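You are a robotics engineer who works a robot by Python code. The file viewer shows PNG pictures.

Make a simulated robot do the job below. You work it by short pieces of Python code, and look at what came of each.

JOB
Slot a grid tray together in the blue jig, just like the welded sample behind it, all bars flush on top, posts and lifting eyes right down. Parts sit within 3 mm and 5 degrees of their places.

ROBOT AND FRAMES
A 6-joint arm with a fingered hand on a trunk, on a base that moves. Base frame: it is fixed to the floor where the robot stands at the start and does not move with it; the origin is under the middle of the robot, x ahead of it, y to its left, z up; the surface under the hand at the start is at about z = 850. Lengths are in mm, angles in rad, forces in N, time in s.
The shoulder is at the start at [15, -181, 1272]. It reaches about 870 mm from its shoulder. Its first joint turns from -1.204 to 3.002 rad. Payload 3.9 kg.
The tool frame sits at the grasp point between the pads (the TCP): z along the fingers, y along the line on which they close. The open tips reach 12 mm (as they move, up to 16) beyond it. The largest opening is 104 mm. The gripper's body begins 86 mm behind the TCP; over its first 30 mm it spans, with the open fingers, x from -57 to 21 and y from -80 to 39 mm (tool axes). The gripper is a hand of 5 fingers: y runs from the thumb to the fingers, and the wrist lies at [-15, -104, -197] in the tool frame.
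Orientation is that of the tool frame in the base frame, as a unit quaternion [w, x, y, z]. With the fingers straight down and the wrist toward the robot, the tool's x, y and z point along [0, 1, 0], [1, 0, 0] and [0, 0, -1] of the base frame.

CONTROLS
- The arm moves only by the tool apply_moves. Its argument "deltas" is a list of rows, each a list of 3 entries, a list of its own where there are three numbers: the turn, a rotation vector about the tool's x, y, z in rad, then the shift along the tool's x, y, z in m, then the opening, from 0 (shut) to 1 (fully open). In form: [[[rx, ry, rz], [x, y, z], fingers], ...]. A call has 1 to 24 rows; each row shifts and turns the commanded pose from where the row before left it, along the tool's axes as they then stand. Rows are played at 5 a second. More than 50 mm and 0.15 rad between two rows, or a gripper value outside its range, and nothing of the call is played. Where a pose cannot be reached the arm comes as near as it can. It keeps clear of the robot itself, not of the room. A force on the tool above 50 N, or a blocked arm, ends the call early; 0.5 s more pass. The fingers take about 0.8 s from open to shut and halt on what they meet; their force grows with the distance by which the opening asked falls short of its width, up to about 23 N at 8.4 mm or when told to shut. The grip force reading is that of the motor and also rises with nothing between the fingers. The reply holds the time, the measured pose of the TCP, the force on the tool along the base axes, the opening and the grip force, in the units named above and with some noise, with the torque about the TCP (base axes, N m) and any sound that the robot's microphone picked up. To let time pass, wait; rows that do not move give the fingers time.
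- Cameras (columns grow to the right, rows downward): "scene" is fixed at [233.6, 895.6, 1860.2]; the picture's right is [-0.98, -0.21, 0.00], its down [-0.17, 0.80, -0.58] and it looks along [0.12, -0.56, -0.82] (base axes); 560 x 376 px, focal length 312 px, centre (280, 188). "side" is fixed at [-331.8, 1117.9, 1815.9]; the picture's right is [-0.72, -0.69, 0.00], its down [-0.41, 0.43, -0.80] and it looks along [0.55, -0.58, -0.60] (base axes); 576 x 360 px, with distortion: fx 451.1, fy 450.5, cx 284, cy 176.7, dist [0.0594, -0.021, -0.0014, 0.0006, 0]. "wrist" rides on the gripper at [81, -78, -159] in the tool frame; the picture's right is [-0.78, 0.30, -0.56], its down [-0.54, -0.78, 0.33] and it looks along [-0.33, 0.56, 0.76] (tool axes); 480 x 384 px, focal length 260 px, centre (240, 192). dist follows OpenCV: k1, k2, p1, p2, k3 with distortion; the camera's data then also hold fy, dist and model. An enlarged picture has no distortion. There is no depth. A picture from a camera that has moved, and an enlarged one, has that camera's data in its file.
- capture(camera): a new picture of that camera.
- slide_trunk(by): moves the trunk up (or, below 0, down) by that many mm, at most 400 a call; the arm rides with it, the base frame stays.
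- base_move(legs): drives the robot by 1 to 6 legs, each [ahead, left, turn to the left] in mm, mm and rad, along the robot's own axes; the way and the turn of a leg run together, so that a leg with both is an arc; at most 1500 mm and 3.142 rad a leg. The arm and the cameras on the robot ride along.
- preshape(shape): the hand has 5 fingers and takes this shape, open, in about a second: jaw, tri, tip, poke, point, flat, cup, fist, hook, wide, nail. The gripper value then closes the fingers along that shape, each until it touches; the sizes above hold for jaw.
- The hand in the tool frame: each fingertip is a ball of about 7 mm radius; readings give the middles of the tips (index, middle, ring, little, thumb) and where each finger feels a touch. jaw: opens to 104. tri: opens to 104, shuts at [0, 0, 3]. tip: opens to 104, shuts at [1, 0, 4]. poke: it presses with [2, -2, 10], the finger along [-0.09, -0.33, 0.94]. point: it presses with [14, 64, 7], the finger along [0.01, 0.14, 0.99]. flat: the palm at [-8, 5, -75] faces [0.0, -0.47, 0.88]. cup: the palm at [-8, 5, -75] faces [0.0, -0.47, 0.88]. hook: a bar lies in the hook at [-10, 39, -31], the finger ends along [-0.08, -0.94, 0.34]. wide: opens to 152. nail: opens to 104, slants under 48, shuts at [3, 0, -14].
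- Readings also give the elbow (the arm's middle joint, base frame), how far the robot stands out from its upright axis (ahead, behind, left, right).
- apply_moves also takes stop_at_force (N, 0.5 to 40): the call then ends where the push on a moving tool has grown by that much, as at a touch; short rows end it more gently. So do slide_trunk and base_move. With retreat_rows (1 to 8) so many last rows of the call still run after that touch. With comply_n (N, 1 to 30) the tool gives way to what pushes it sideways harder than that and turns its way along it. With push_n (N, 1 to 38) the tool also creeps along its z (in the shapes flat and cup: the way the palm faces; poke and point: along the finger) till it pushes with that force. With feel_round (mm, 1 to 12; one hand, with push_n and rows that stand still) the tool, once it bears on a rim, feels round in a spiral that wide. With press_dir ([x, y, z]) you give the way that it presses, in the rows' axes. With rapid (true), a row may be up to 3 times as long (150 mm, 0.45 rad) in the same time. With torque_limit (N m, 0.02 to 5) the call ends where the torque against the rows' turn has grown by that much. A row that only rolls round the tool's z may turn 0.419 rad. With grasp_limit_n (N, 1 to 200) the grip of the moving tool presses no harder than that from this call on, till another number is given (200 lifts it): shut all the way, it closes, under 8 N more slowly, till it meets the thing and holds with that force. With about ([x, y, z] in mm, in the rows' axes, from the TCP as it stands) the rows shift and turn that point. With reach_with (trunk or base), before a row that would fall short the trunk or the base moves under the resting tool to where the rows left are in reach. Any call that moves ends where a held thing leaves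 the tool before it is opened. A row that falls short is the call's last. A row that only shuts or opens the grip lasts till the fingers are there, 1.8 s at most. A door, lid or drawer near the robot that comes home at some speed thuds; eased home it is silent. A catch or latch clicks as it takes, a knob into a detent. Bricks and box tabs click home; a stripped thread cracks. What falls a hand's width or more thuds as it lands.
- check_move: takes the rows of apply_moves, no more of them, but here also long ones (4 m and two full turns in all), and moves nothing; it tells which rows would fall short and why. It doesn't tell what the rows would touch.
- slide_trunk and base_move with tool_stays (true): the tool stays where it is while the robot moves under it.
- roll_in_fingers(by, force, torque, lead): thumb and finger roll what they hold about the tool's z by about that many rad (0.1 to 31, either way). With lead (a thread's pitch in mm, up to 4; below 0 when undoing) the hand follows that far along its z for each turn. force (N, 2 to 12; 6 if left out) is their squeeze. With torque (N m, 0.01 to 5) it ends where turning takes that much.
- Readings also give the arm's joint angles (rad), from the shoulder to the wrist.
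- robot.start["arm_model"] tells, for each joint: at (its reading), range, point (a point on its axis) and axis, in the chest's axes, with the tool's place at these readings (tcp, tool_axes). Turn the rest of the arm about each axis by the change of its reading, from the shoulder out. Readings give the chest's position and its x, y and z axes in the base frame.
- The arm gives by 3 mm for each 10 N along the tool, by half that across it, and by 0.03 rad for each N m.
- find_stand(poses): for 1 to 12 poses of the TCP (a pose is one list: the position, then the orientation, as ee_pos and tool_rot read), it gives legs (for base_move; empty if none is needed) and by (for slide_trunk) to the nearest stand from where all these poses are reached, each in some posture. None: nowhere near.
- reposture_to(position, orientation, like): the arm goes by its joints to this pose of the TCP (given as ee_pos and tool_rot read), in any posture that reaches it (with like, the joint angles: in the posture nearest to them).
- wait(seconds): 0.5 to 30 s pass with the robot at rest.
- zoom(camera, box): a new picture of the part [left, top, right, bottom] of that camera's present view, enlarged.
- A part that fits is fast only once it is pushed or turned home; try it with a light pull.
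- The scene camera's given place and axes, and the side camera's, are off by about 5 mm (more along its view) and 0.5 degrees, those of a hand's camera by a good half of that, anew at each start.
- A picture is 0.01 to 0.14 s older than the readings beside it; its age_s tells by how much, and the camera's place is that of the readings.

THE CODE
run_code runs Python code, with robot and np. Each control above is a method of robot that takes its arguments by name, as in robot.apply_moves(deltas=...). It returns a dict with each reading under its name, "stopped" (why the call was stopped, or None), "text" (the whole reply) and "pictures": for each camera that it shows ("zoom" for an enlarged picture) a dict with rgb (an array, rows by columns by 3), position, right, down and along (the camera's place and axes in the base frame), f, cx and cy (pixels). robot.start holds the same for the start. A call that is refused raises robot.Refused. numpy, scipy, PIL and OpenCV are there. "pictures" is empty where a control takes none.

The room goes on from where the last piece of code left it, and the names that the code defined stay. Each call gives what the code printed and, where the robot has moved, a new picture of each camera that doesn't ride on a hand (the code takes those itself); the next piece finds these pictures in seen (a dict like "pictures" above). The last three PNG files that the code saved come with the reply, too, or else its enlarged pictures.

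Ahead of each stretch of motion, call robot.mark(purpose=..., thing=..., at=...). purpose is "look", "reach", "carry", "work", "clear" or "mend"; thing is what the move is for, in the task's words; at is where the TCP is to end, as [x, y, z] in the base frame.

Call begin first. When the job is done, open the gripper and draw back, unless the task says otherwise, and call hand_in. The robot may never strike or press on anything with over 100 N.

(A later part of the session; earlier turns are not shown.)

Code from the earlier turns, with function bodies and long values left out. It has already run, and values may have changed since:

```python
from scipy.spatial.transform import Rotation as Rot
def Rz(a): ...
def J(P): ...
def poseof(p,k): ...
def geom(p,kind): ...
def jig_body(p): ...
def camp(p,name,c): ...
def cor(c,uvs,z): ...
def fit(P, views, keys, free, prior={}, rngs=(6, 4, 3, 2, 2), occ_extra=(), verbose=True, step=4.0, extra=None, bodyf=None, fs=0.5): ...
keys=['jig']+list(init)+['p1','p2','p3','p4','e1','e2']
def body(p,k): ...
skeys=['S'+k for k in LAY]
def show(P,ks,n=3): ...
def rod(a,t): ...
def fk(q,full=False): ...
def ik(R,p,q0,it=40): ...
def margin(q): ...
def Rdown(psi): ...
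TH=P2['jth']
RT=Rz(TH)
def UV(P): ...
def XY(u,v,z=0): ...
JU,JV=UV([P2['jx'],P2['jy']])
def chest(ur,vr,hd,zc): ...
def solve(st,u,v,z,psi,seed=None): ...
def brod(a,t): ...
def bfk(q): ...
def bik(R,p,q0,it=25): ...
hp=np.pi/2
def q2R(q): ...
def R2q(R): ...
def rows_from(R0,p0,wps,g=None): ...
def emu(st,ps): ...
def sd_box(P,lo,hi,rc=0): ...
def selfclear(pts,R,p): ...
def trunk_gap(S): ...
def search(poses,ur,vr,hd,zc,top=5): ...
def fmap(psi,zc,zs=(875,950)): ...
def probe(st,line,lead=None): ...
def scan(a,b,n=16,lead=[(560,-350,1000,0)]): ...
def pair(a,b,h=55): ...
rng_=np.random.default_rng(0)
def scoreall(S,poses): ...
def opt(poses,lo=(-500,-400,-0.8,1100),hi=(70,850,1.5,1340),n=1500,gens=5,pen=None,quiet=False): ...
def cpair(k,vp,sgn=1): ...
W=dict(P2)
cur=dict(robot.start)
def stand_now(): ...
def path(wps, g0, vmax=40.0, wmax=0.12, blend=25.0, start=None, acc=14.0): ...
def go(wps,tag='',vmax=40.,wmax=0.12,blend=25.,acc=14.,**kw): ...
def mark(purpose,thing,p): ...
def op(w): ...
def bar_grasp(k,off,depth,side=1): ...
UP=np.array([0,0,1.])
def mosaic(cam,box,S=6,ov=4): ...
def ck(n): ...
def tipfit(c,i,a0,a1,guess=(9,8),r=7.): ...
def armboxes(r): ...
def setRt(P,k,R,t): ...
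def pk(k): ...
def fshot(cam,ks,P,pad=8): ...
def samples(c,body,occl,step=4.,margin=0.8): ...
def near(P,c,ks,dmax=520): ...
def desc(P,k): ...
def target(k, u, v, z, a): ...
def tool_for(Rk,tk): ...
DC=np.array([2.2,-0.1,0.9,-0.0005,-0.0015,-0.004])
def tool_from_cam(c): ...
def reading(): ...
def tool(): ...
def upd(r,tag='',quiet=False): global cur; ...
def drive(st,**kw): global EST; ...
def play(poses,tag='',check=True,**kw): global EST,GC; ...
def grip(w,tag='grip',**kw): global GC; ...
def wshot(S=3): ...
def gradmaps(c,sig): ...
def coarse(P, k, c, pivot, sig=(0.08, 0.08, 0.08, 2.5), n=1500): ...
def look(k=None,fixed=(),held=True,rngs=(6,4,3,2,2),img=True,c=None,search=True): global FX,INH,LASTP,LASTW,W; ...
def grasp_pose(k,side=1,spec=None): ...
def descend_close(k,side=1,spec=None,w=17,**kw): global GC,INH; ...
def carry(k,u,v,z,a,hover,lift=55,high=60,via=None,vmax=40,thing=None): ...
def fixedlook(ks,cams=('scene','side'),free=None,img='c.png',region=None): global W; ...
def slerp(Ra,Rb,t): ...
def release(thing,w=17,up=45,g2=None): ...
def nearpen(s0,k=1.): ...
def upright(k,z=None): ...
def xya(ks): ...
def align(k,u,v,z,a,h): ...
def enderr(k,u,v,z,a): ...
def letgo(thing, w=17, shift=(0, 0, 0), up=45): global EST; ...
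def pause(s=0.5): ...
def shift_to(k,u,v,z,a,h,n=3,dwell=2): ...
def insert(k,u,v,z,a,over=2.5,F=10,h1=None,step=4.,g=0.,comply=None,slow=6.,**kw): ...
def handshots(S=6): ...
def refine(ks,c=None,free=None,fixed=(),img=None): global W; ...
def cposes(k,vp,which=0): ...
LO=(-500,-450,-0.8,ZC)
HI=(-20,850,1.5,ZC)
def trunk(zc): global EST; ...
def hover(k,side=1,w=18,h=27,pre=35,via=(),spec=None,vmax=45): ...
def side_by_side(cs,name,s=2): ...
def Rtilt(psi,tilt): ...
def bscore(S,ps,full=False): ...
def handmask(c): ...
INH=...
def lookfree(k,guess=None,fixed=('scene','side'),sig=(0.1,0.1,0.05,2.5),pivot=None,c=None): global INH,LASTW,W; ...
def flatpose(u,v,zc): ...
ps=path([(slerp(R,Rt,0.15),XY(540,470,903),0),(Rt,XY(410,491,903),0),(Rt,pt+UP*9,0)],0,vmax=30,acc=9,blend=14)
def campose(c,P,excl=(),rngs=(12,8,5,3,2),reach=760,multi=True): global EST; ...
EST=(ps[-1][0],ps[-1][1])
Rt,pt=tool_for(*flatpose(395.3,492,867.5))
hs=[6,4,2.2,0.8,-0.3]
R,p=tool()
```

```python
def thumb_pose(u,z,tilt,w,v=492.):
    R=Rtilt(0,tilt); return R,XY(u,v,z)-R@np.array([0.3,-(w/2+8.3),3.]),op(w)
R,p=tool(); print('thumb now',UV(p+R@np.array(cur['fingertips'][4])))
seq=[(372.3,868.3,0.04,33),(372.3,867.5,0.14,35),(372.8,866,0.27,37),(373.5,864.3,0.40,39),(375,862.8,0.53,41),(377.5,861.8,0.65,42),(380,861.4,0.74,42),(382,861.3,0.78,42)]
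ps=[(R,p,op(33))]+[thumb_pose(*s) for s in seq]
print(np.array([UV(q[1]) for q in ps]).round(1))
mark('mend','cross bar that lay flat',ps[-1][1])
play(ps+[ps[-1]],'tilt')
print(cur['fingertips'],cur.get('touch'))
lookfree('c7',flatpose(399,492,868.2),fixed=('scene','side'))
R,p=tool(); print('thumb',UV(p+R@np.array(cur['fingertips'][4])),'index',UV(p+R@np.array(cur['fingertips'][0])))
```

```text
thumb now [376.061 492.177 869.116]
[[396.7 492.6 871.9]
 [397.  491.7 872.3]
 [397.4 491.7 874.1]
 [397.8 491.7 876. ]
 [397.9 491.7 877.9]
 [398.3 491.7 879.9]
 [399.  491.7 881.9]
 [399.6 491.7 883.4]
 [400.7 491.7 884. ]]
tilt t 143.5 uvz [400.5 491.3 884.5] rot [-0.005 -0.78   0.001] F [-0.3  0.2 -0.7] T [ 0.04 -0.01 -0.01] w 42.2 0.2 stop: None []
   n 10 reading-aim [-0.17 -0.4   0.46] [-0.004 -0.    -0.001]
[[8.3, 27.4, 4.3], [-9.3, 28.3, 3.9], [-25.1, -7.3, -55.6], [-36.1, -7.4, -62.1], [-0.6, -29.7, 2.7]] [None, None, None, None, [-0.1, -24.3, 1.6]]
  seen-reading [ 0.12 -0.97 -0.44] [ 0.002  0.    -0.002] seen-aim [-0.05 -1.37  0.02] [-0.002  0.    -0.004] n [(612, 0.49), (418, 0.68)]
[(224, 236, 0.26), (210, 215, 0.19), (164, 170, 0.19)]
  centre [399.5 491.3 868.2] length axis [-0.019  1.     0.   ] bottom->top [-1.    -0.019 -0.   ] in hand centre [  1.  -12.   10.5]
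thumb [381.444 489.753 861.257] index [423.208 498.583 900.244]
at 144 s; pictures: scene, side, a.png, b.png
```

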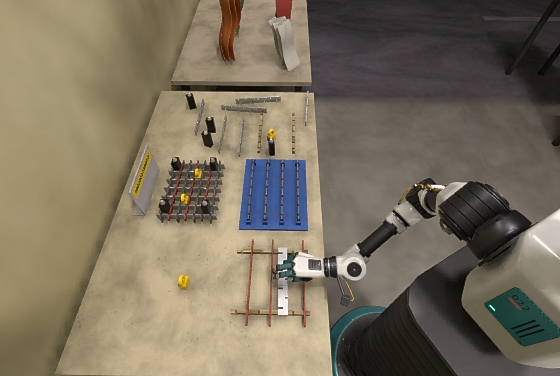

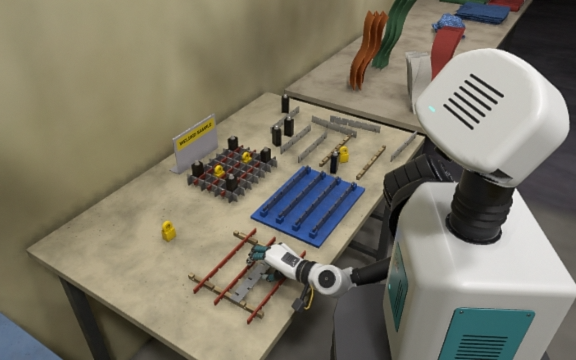

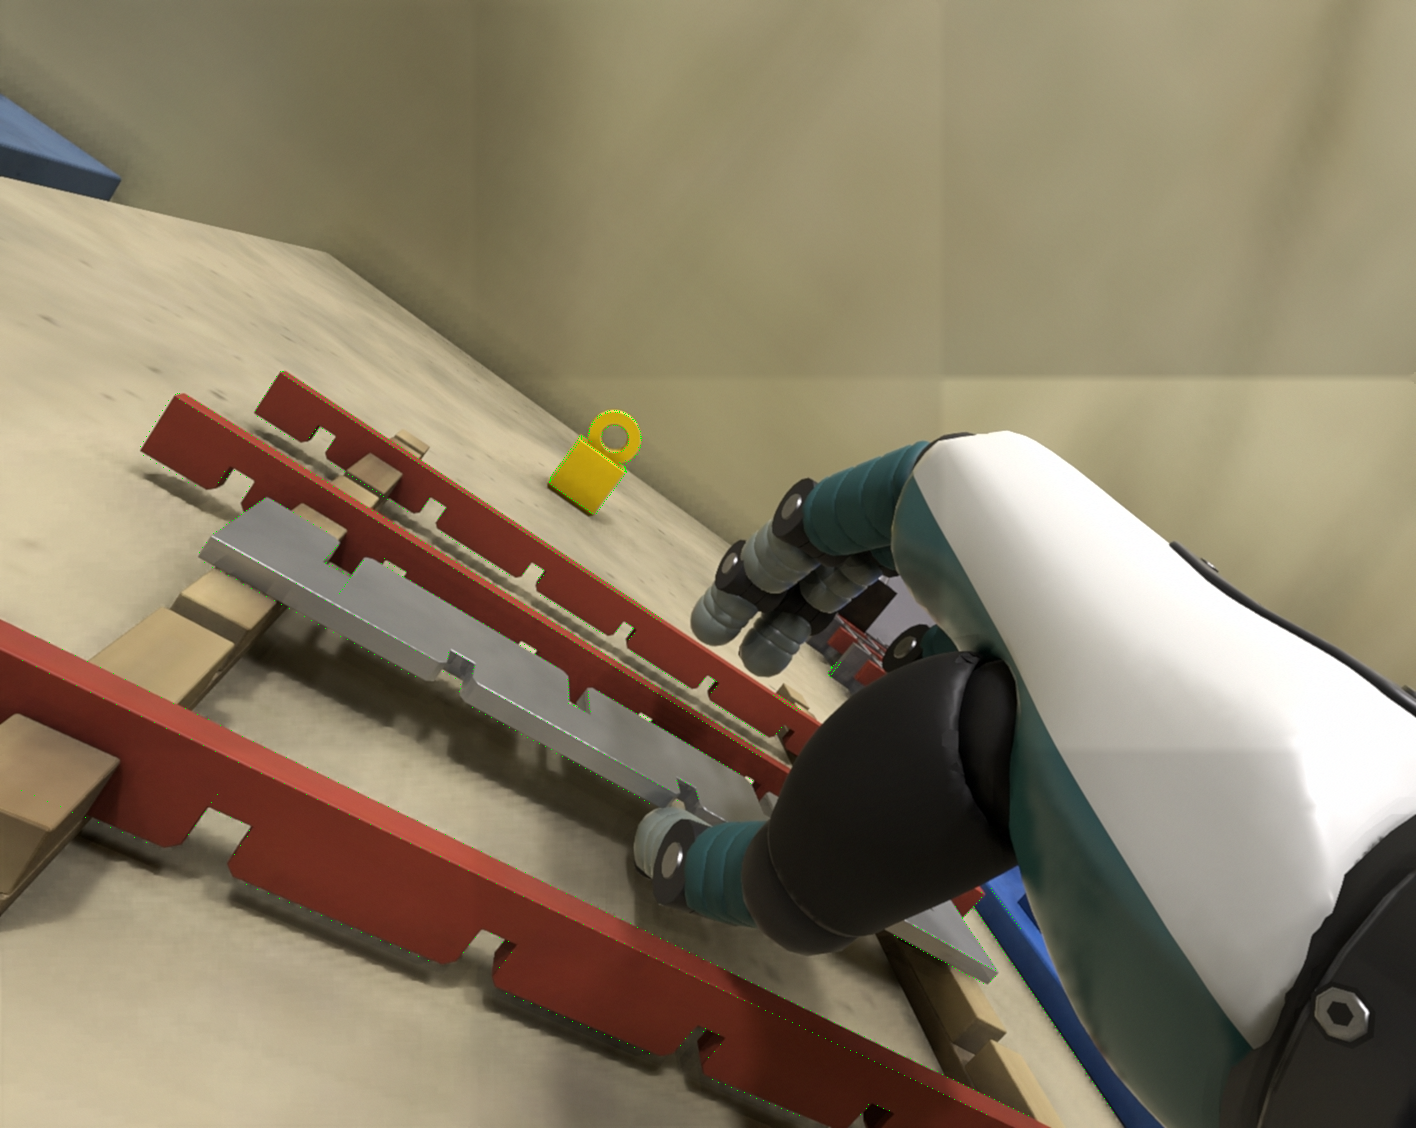

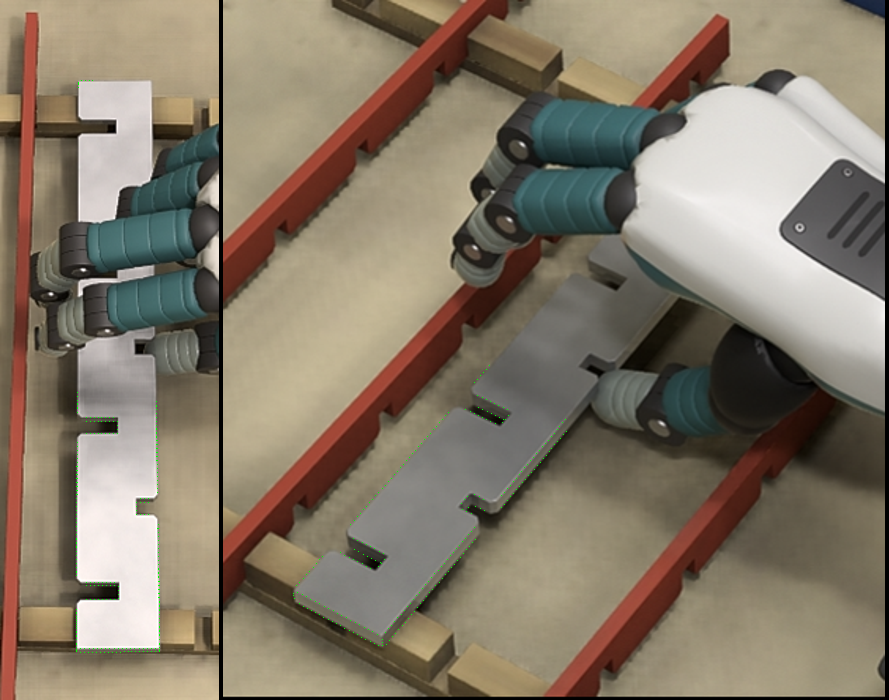

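```python
seq=[(384,860.7,42),(388,860.5,42),(392.5,860.5,42),(397,860.5,42),(400.5,860.6,42),(402,862,42),(402.7,865,42),(403.5,868,42),(405,871,42),(407.5,873,42),(409.5,874.2,42)]
ps=[thumb_pose(u,z,0.78,w,491.6) for u,z,w in seq]
mark('mend','cross bar that lay flat',ps[-1][1])
play(ps+[ps[-1]],'scoop',stop_at_force=8)
print(cur['fingertips'],cur.get('touch'))
def leanpose(th,v=491.3):
    x=XY(0,1,0); z=XY(-np.cos(th),0,np.sin(th)); Rk=np.stack([x,np.cross(z,x),z],1)
    return Rk,XY(433.9-2.5*np.sin(th),v,865.7+2.5*np.cos(th))
lookfree('c7',leanpose(0.72),fixed=('scene','side'),sig=(0.15,0.15,0.05,2.5))
R,p=tool(); print('thumb',UV(p+R@np.array(cur['fingertips'][4])),'index',UV(p+R@np.array(cur['fingertips'][0])))
```

```text
scoop t 146.4 uvz [430.2 492.3 897.8] rot [ 0.003 -0.78   0.01 ] F [-0.9  0.1 -0.9] T [0.02 0.08 0.  ] w 40.5 0.0 stop: None []
   n 12 reading-aim [1.96 1.01 0.86] [-0.001 -0.     0.01 ]
[[8.3, 27.4, 4.3], [-9.3, 28.3, 3.9], [-25.1, -7.3, -55.6], [-36.1, -7.4, -62.1], [0.0, -27.7, 2.7]] [None, None, None, None, [-0.8, -22.3, 2.8]]
  seen-reading [-1.51 -0.79 -1.21] [ 0.     0.001 -0.008] seen-aim [ 0.45  0.22 -0.35] [-0.001  0.     0.002] n [(486, 0.5), (416, 0.63)]
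[(222, 227, 0.3), (121, 134, 0.3), (118, 126, 0.25)]
  centre [421.7 492.  877.5] length axis [0.005 1.    0.   ] bottom->top [-0.746  0.003  0.666] in hand centre [  0.5 -18.4   8.7]
thumb [410.864 491.466 875.195] index [451.16  499.87  912.787]
at 147 s; pictures: scene, side, a.png, b.png
```

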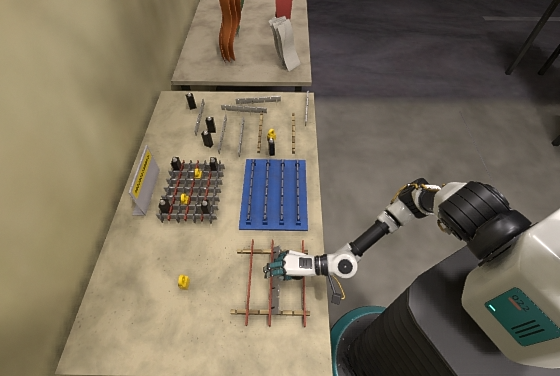

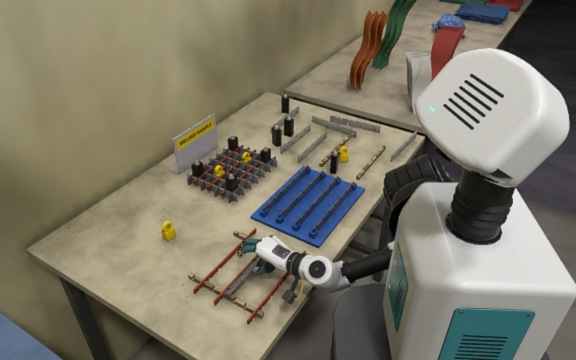

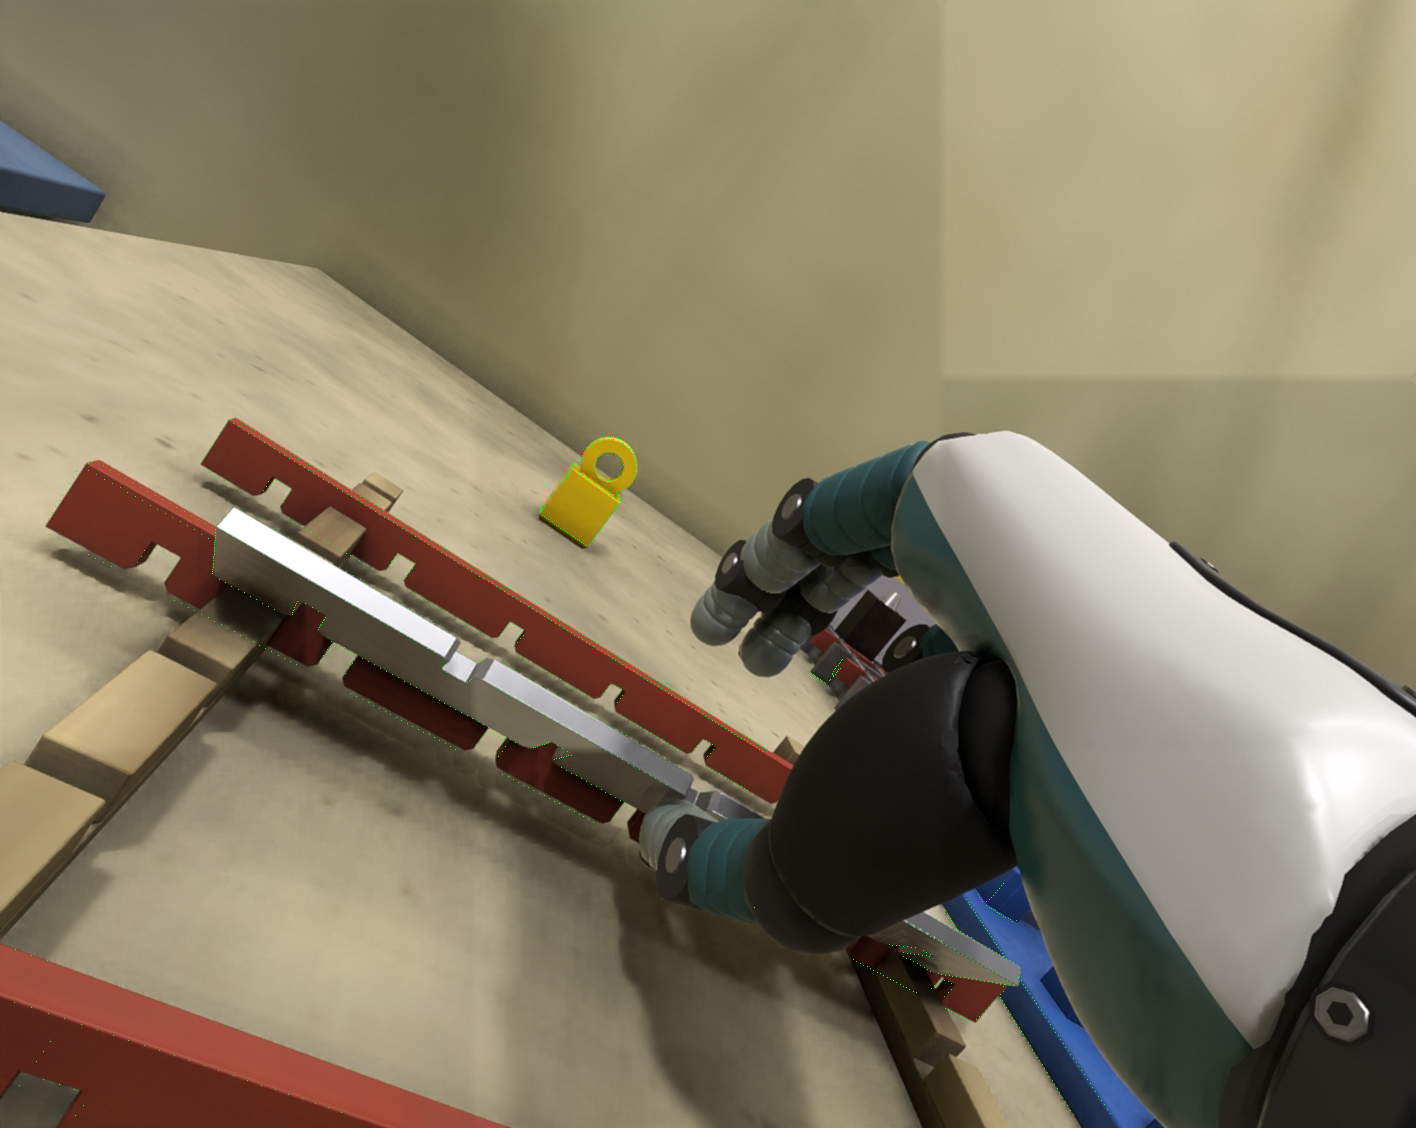

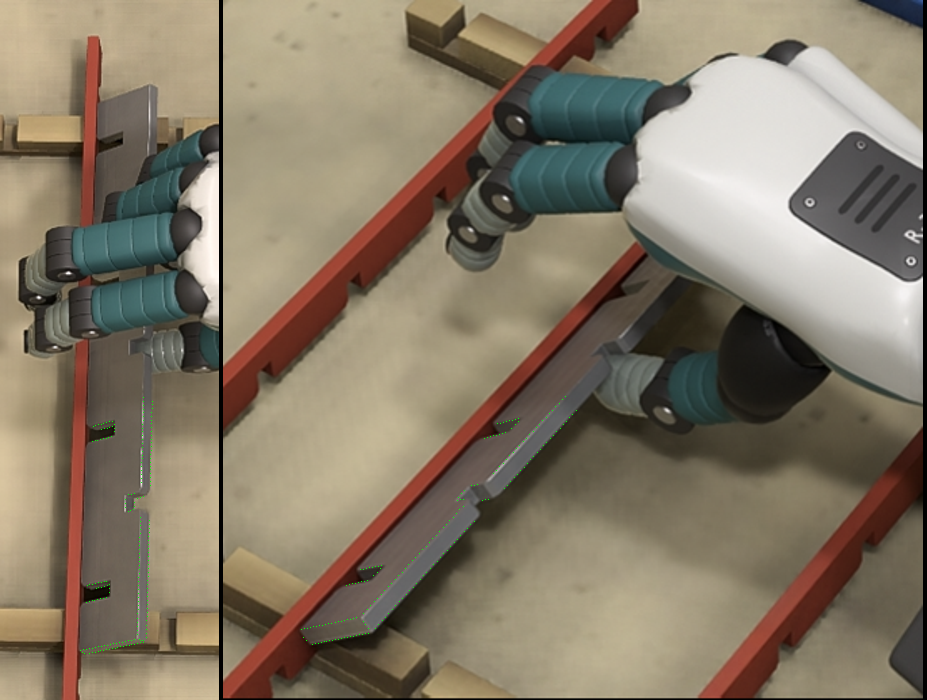

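```python
Rk,tk=leanpose(0.785,492.); tk=tk+XY(0.6,0,0)
Rg=Rtilt(0,0.78); pg=tk-Rg@np.array([0,-0.5,22.3]); R,p=tool()
print(UV(pg),UV(p))
ts=[0.12,0.3,0.5,0.7,0.87,1.0]
ps=[(slerp(R,Rg,t),p+(pg-p)*t,op(42+(6-42)*t)) for t in ts]+[(Rg,pg,op(6)),(Rg,pg,0.)]
mark('mend','cross bar that lay flat',pg)
play(ps,'close',grasp_limit_n=13)
print(cur['fingertips'],cur.get('touch'))
lookfree('c7',(Rk,tk),fixed=('scene','side'))
print(INH[1],INH[0].round(3))
```

```text
[417.405 492.    883.673] [428.666 491.516 896.589]
close t 149.2 uvz [417.6 491.2 886.4] rot [ 0.002 -0.783  0.01 ] F [-2.3 -0.6  3.3] T [ 0.01 -0.02  0.  ] w 11.9 13.0 stop: None []
   n 8 reading-aim [ 0.23 -0.84  2.73] [-0.001 -0.003  0.009]
[[7.8, 10.0, 2.9], [-9.2, 9.8, 2.5], [-25.4, -4.3, -65.4], [-36.3, -4.8, -70.1], [1.4, -4.8, -0.3]] [[7.9, 4.9, 2.0], [-9.1, 5.0, 1.3], None, None, [1.3, 0.7, 1.5]]
  seen-reading [-0.79  0.91 -1.31] [ 0.001  0.004 -0.005] seen-aim [-0.57  0.08  1.42] [-0.001  0.001  0.004] n [(421, 0.52), (382, 0.61)]
[(166, 169, 0.23), (151, 158, 0.27), (122, 129, 0.45)]
  centre [423.9 492.3 879.6] length axis [0.002 1.    0.001] bottom->top [-0.556  0.001  0.831] in hand centre [0.2 1.2 8.9]
[ 0.186 -1.666 23.649] [[ 1.     0.007  0.002]
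 [ 0.006 -0.982  0.188]
 [ 0.004 -0.188 -0.982]]
at 149 s; pictures: scene, side, a.png, b.png
```

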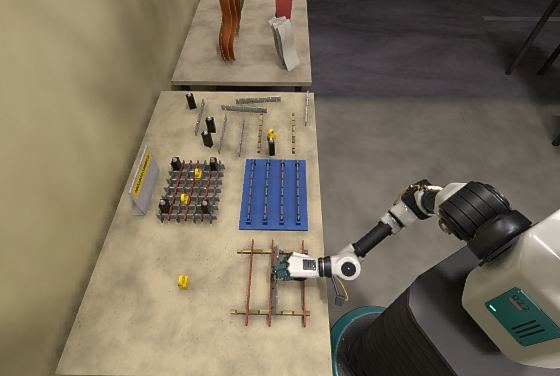

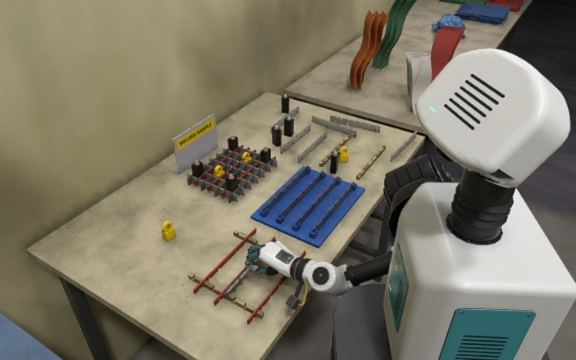

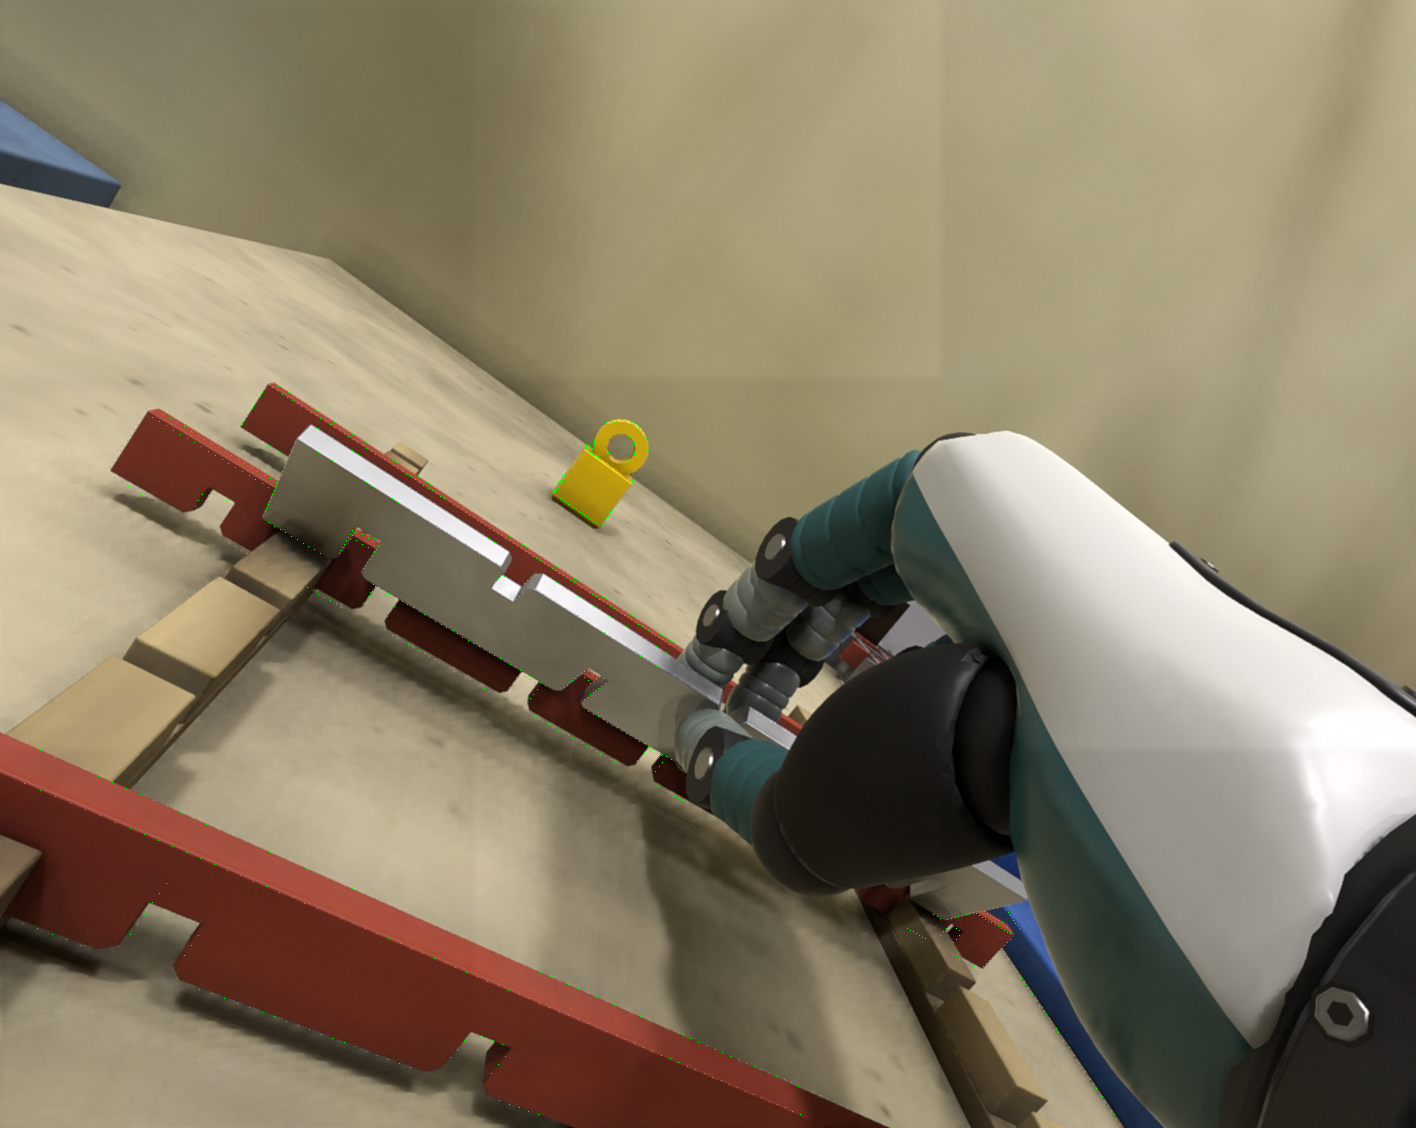

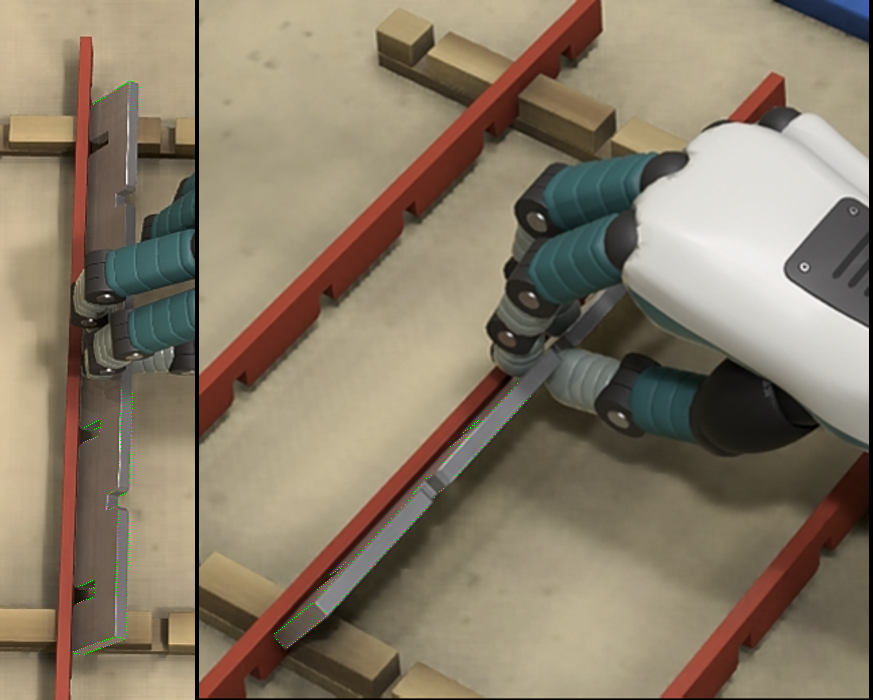

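```python
print(LO,HI)
S=stand_now()
for ps in [(436,262,885,hp,0.19),(436,262,925,hp,0.19),(436,262,885,hp,0.),(430,320,925,1.2,0.19),(430,380,925,0.8,0.19),(425,440,925,0.4,0.25),(425,440,925,0.4,0.4),(430,380,925,0.8,0.4),(430,380,925,0.4,0.3),(430,320,925,0.8,0.3),(430,262,925,1.0,0.3)]:
    r=bscore(S[None],ps,True); print(ps,r[0].round(2),r[1].round(2),r[2].round(0),r[3].round(2))
```

```text
(-500, -450, -0.8, 1328) (-20, 850, 1.5, 1328)
(436, 262, 885, 1.5707963267948966, 0.19) [0.14] [[ 0.16  1.13  0.    0.59  1.96 -1.64 -2.02]] [171.] [0.06]
(436, 262, 925, 1.5707963267948966, 0.19) [0.24] [[-0.12  1.29  0.    0.81  2.27 -1.54 -1.94]] [181.] [0.1]
(436, 262, 885, 1.5707963267948966, 0.0) [-0.58] [[-1.73  2.05  0.    0.61 -2.44 -1.36 -2.47]] [171.] [0.1]
(430, 320, 925, 1.2, 0.19) [-1.] [[-0.89  1.68  0.    1.21 -2.93 -0.82 -2.19]] [182.] [0.07]
(430, 380, 925, 0.8, 0.19) [-1.] [[-0.76  1.73  0.    1.53 -2.17 -0.31 -2.66]] [187.] [0.01]
(425, 440, 925, 0.4, 0.25) [-1.] [[-0.86  1.21  0.    1.87 -0.45 -0.41  1.73]] [181.] [0.]
(425, 440, 925, 0.4, 0.4) [-1.] [[-1.09  1.46  0.    1.8  -1.29 -0.61  2.8 ]] [183.] [0.15]
(430, 380, 925, 0.8, 0.4) [-1.] [[-1.03  1.75  0.    1.43 -1.73 -0.64 -3.04]] [187.] [0.03]
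(430, 380, 925, 0.4, 0.3) [-1.] [[-0.87  1.17  0.    1.61 -0.69 -0.07  1.92]] [172.] [0.01]
(430, 320, 925, 0.8, 0.3) [-1.] [[-1.04  1.69  0.    1.27 -2.07 -0.65 -2.72]] [187.] [0.06]
(430, 262, 925, 1.0, 0.3) [-1.] [[-0.64  1.59  0.    1.24 -2.91 -0.63 -2.23]] [185.] [0.02]
at 149 s; pictures: none, as the robot has not moved
```

```python
base7=[(JU,JV+120,885,hp,0.19),(JU,JV+120,925,hp,0.19)]
def opt2(poses,lo=LO,hi=HI,**kw):
    lo=np.array(lo,float);hi=np.array(hi,float); n=kw.get('n',1500); pen=kw.get('pen')
    S=lo+(hi-lo)*rng_.random((n,4))
    for g in range(kw.get('gens',5)):
        M,who=scoreall(S,poses); F=M-(pen(S) if pen else 0)
        o=np.argsort(-F)[:12]; best=(S[o[0]].copy(),M[o[0]],who[o[0]])
        E=S[o]; S=np.r_[E,np.clip(E[rng_.integers(0,len(E),300)]+rng_.normal(size=(300,4))*np.array([40,50,0.12,40])*0.65**g,lo,hi)]
    print('  ',kw.get('tag',''),best[0].round(2),round(best[1],3),np.round(poses[best[2]],2)); return best[0]
opt2(base7,tag='c7')
opt2(base7+cposes('c1',80),tag='c7+c1')
opt2(base7+cposes('c1',80)+cposes('c2',40),tag='c7+c1+c2')
opt2(cposes('c1',80)+cposes('c2',40),tag='c1+c2')
opt2(base7+cposes('c6',80),tag='c7+c6')
opt2(base7+cposes('c6',-120),tag='c7+c6b')
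for k in('c1','c2','c3','c4','c5','c6'): print(k,np.round(cposes(k,0)[0],2))
```

```text
c7 [-129.56  404.33    0.49 1328.  ] 0.645 [436.41 261.19 925.     1.57   0.19]
   c7+c1 [-204.81    7.59    0.82 1328.  ] 0.466 [ 592.32 -153.57  870.     -0.  ]
   c7+c1+c2 [-148.2  -142.96    0.98 1328.  ] 0.371 [514.36  33.81 975.     0.78]
   c1+c2 [-149.05 -172.54    1.03 1328.  ] 0.369 [514.36  33.81 975.     0.78]
   c7+c6 [-147.33  275.72    0.06 1328.  ] 0.282 [436.41 221.19 945.     1.57]
   c7+c6b [-136.48  225.91    0.01 1328.  ] 0.201 [436.41  21.19 945.     1.57]
c1 [ 592.32 -153.57  870.     -0.  ]
c2 [ 678.25 -168.81  870.     -0.03]
c3 [ 799.35 -277.74  870.     -0.01]
c4 [ 597.05 -334.11  870.      1.48]
c5 [ 532.05 -401.1   870.      1.69]
c6 [ 295.79 -347.    870.     -0.08]
at 149 s; pictures: none, as the robot has not moved
```

```python
S1=np.array([-148.,-143.,0.98,1328.]); S0=stand_now()
def rides(ps,S0,S1):
    d=S1[2]-S0[2]; q=Rz(d)@np.array([ps[0]-S0[0],ps[1]-S0[1],0]); return (S1[0]+q[0],S1[1]+q[1],ps[2],ps[3]+d)+tuple(ps[4:])
def show(S,pl):
    for ps in pl:
        r=bscore(S[None],ps,True); print(np.round(ps,2),r[0].round(2),r[1][0][[0,1,3,4,5,6]].round(2),r[2].round(0),r[3].round(2))
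for c in [(420,492,950,0,0.19),(420,492,965,0,0.19),(440,510,950,0,0.19),(440,530,950,0.1,0.19),(450,560,950,0.2,0.19),(470,560,950,0.3,0.19)]:
    show(S0,[c]); print('     ->',np.round(rides(c,S0,S1),2))
a=np.array(rides((430,500,950,0,0.19),S0,S1)); b=np.array((JU,JV+120,935,hp,0.19))
show(S1,[tuple(a+(b-a)*t) for t in np.linspace(0,1,8)])
```

```text
[420.   492.   950.     0.     0.19] [0.21] [-0.62  0.95  2.23 -0.11 -1.07  1.36] [152.] [0.08]
     -> [376.21 -85.29 950.     0.45   0.19]
[420.   492.   965.     0.     0.19] [-1.] [-0.79  1.27  2.26 -0.13 -1.06  1.73] [153.] [0.]
     -> [376.21 -85.29 965.     0.45   0.19]
[440.   510.   950.     0.     0.19] [0.32] [-0.42  0.72  2.19 -0.07 -1.15  1.07] [120.] [0.17]
     -> [386.45 -60.41 950.     0.45   0.19]
[440.   530.   950.     0.1    0.19] [0.32] [-0.38  0.67  2.19 -0.02 -1.12  0.92] [111.] [0.19]
     -> [377.8  -42.38 950.     0.55   0.19]
[450.   560.   950.     0.2    0.19] [0.35] [-0.27  0.55  2.17  0.03 -1.13  0.7 ] [90.] [0.24]
     -> [373.83 -11.01 950.     0.65   0.19]
[470.   560.   950.     0.3    0.19] [0.4] [-0.25  0.65  2.11  0.16 -1.04  0.65] [105.] [0.24]
     -> [391.86  -2.35 950.     0.75   0.19]
[381.77 -73.75 950.     0.45   0.19] [0.29] [-0.52  0.84  2.22 -0.08 -1.11  1.21] [140.] [0.13]
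[389.57 -25.9  947.86   0.61   0.19] [0.37] [-0.31  0.66  2.15  0.04 -1.09  0.82] [107.] [0.22]
[397.38  21.95 945.71   0.77   0.19] [0.39] [-0.14  0.54  2.05  0.17 -1.08  0.51] [87.] [0.29]
[405.19  69.8  943.57   0.93   0.19] [0.34] [ 0.03  0.46  1.94  0.3  -1.09  0.24] [73.] [0.36]
[412.99 117.64 941.43   1.09   0.19] [0.3] [ 0.19  0.39  1.79  0.43 -1.11 -0.02] [60.] [0.4]
[420.8  165.49 939.29   1.25   0.19] [0.29] [ 0.35  0.33  1.6   0.55 -1.13 -0.27] [52.] [0.43]
[428.61 213.34 937.14   1.41   0.19] [0.31] [ 0.54  0.28  1.36  0.65 -1.14 -0.52] [56.] [0.38]
[436.41 261.19 935.     1.57   0.19] [0.43] [ 0.77  0.23  1.    0.74 -1.14 -0.79] [80.] [0.25]
at 149 s; pictures: none, as the robot has not moved
```

```python
R,p=tool()
Rc7=Rtilt(0.1,0.19); pc7=XY(438,535,948)
mark('carry','cross bar',XY(JU,JV+120,885))
ps=path([(Rtilt(0,0.72),p+XY(-2,0,14),0),(Rtilt(0.03,0.45),XY(424,505,925),0),(Rc7,pc7,0)],0,vmax=18,wmax=0.09,acc=5,blend=10)
play(ps+[ps[-1]],'lift')
print(cur['fingertips'],cur.get('touch'))
look('c7',fixed=('scene','side'));
```

```text
lift t 151.8 uvz [438.5 535.9 947.1] rot [ 0.01  -0.195  0.098] F [ 0.5  0.  -2.4] T [-0.02  0.04 -0.02] w 9.1 12.9 stop: None []
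   n 11 reading-aim [ 0.49  0.92 -0.9 ] [ 0.001 -0.005 -0.001]
[[7.8, 10.0, 2.9], [-8.7, 9.1, 2.3], [-25.4, -4.3, -65.4], [-36.3, -4.8, -70.1], [0.6, -5.2, 0.8]] [[8.1, 5.1, 2.4], [-9.3, 4.1, 1.9], None, None, [1.5, 0.3, 2.6]]
  seen-reading [-0.62  0.01 -1.08] [ 0.    -0.002 -0.002] seen-aim [-0.12  0.93 -1.98] [ 0.001 -0.007 -0.003] n [(481, 0.34), (478, 0.36)]
  wrist: c7 u 6.35 v 395.24 z 921.42 a 1.6042 tilt -0.1069 pitch -0.0015 [(178, 182, 0.12)]
  all:   c7 u 6.84 v 395.35 z 920.64 a 1.5991 tilt -0.1005 pitch 0.0050 [(178, 181, 0.21), (142, 159, 0.47), (154, 157, 1.01)]
  in hand [ 0.09  0.34 25.95] up [ 0.012  0.097 -0.995] along [0.998 0.066 0.019]
at 152 s; pictures: scene, side, a.png, b.png
```

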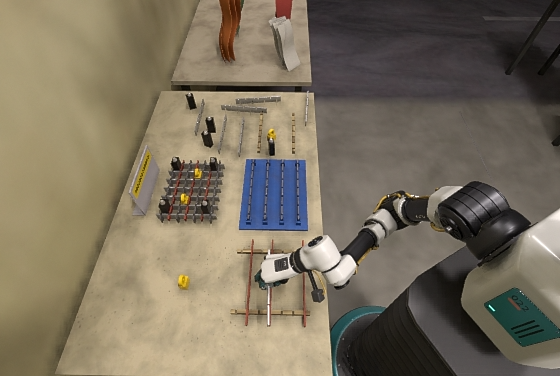

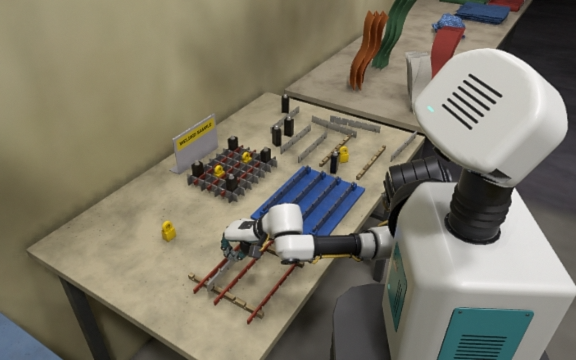

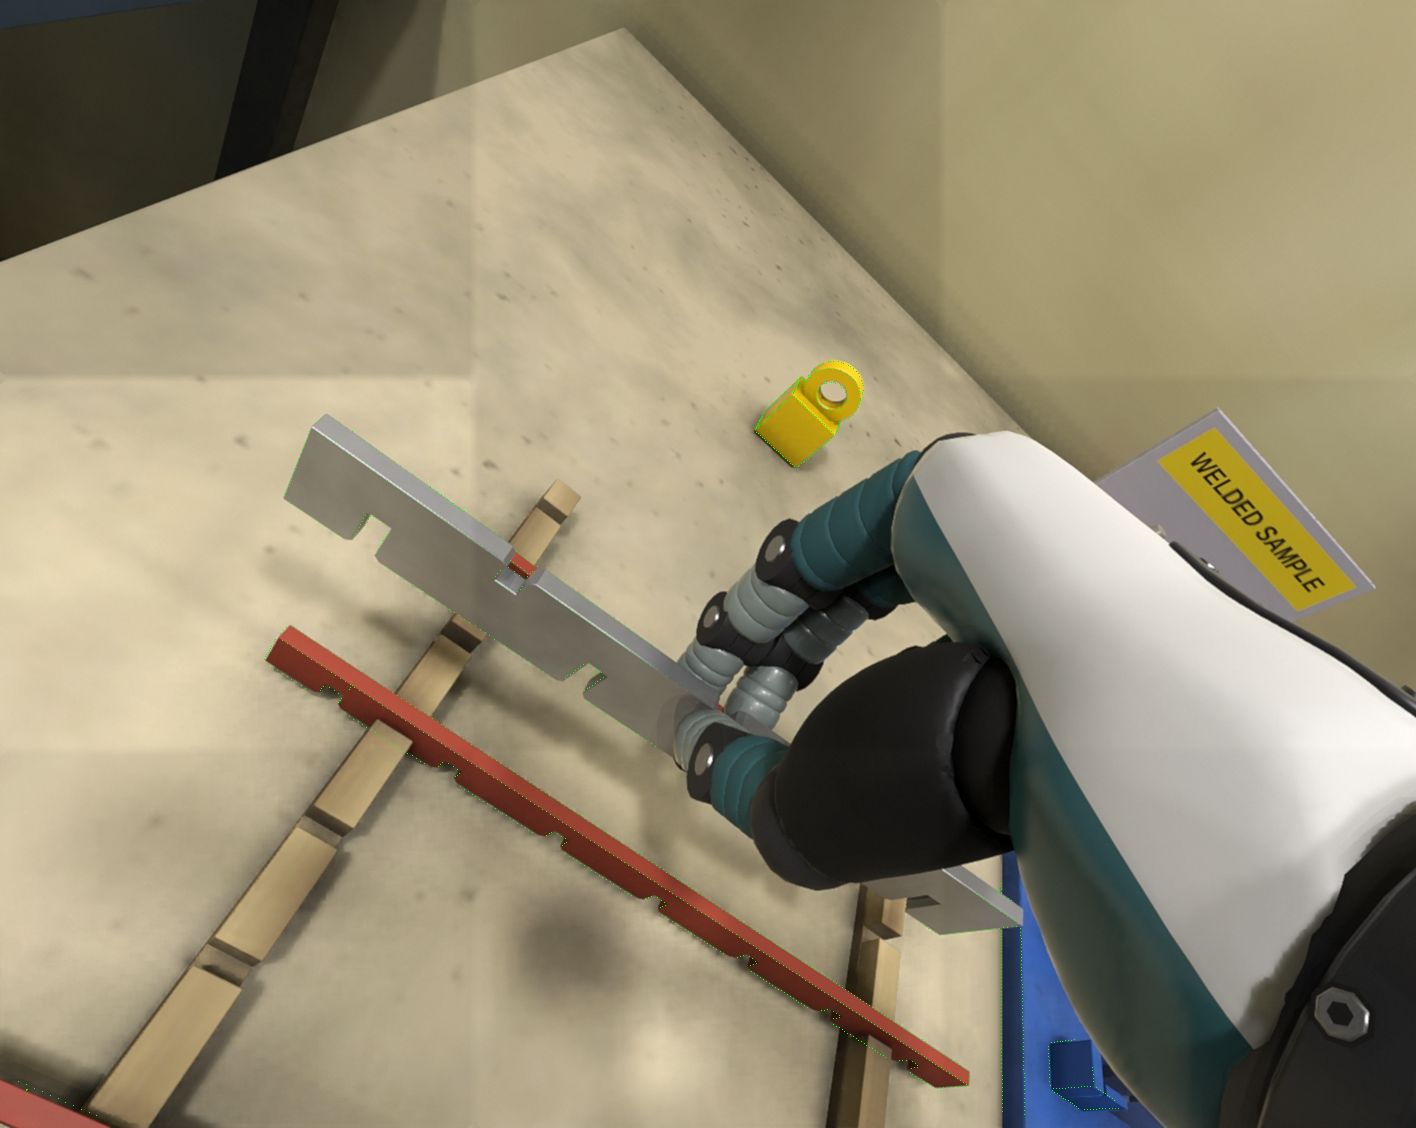

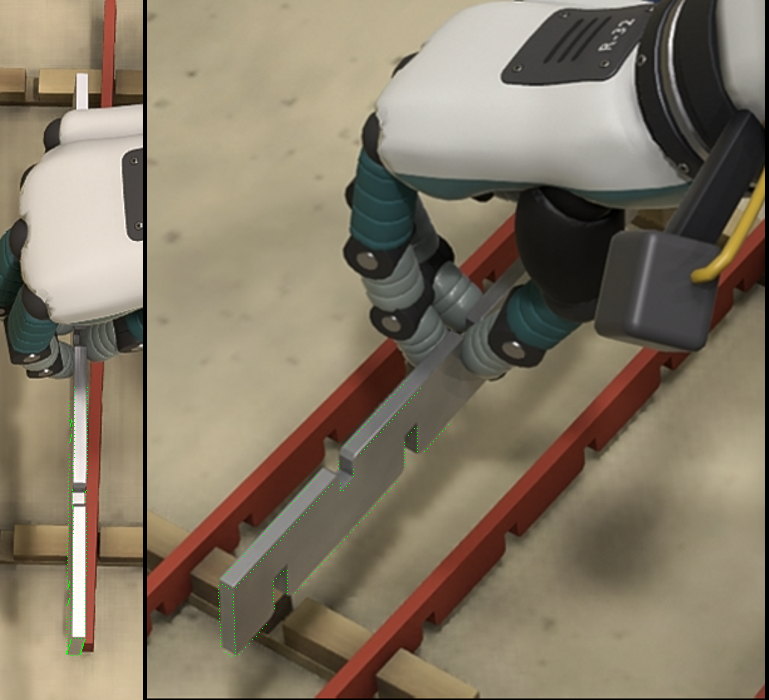

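```python
drive(S1[:3])
print(cur['fingertips'],cur.get('touch'))
look('c7');
```

```text
base t 158.5 uvz [388.6 -25.5 947.4] rot [ 0.054 -0.187  0.56 ] F [-0.5 -0.  -1.3] T [-0.01 -0.01  0.03] w 5.1 13.1 stop: None []
  stand [-128.497 -142.331    0.995 1329.8  ]
[[8.2, 9.3, 4.2], [-9.4, 8.6, 4.1], [-25.4, -4.3, -65.4], [-36.3, -4.8, -70.1], [2.3, -3.7, 1.6]] [[8.3, 5.9, 4.4], [-7.9, 3.1, 2.8], None, None, [3.0, 0.6, 2.9]]
  seen-reading [-1.69 -0.72 -1.55] [ 0.001 -0.002 -0.001] seen-aim [-1.69 -0.72 -1.55] [ 0.001 -0.002 -0.001] n [(2758, 0.46), (2757, 0.45)]
  wrist: c7 u -45.68 v -164.06 z 920.10 a 1.9812 tilt -0.1012 pitch -0.0077 [(205, 207, 0.21)]
  in hand [ 0.82 -0.06 26.23] up [ 0.007  0.093 -0.996] along [0.989 0.148 0.021]
at 159 s; pictures: scene, side, a.png
```

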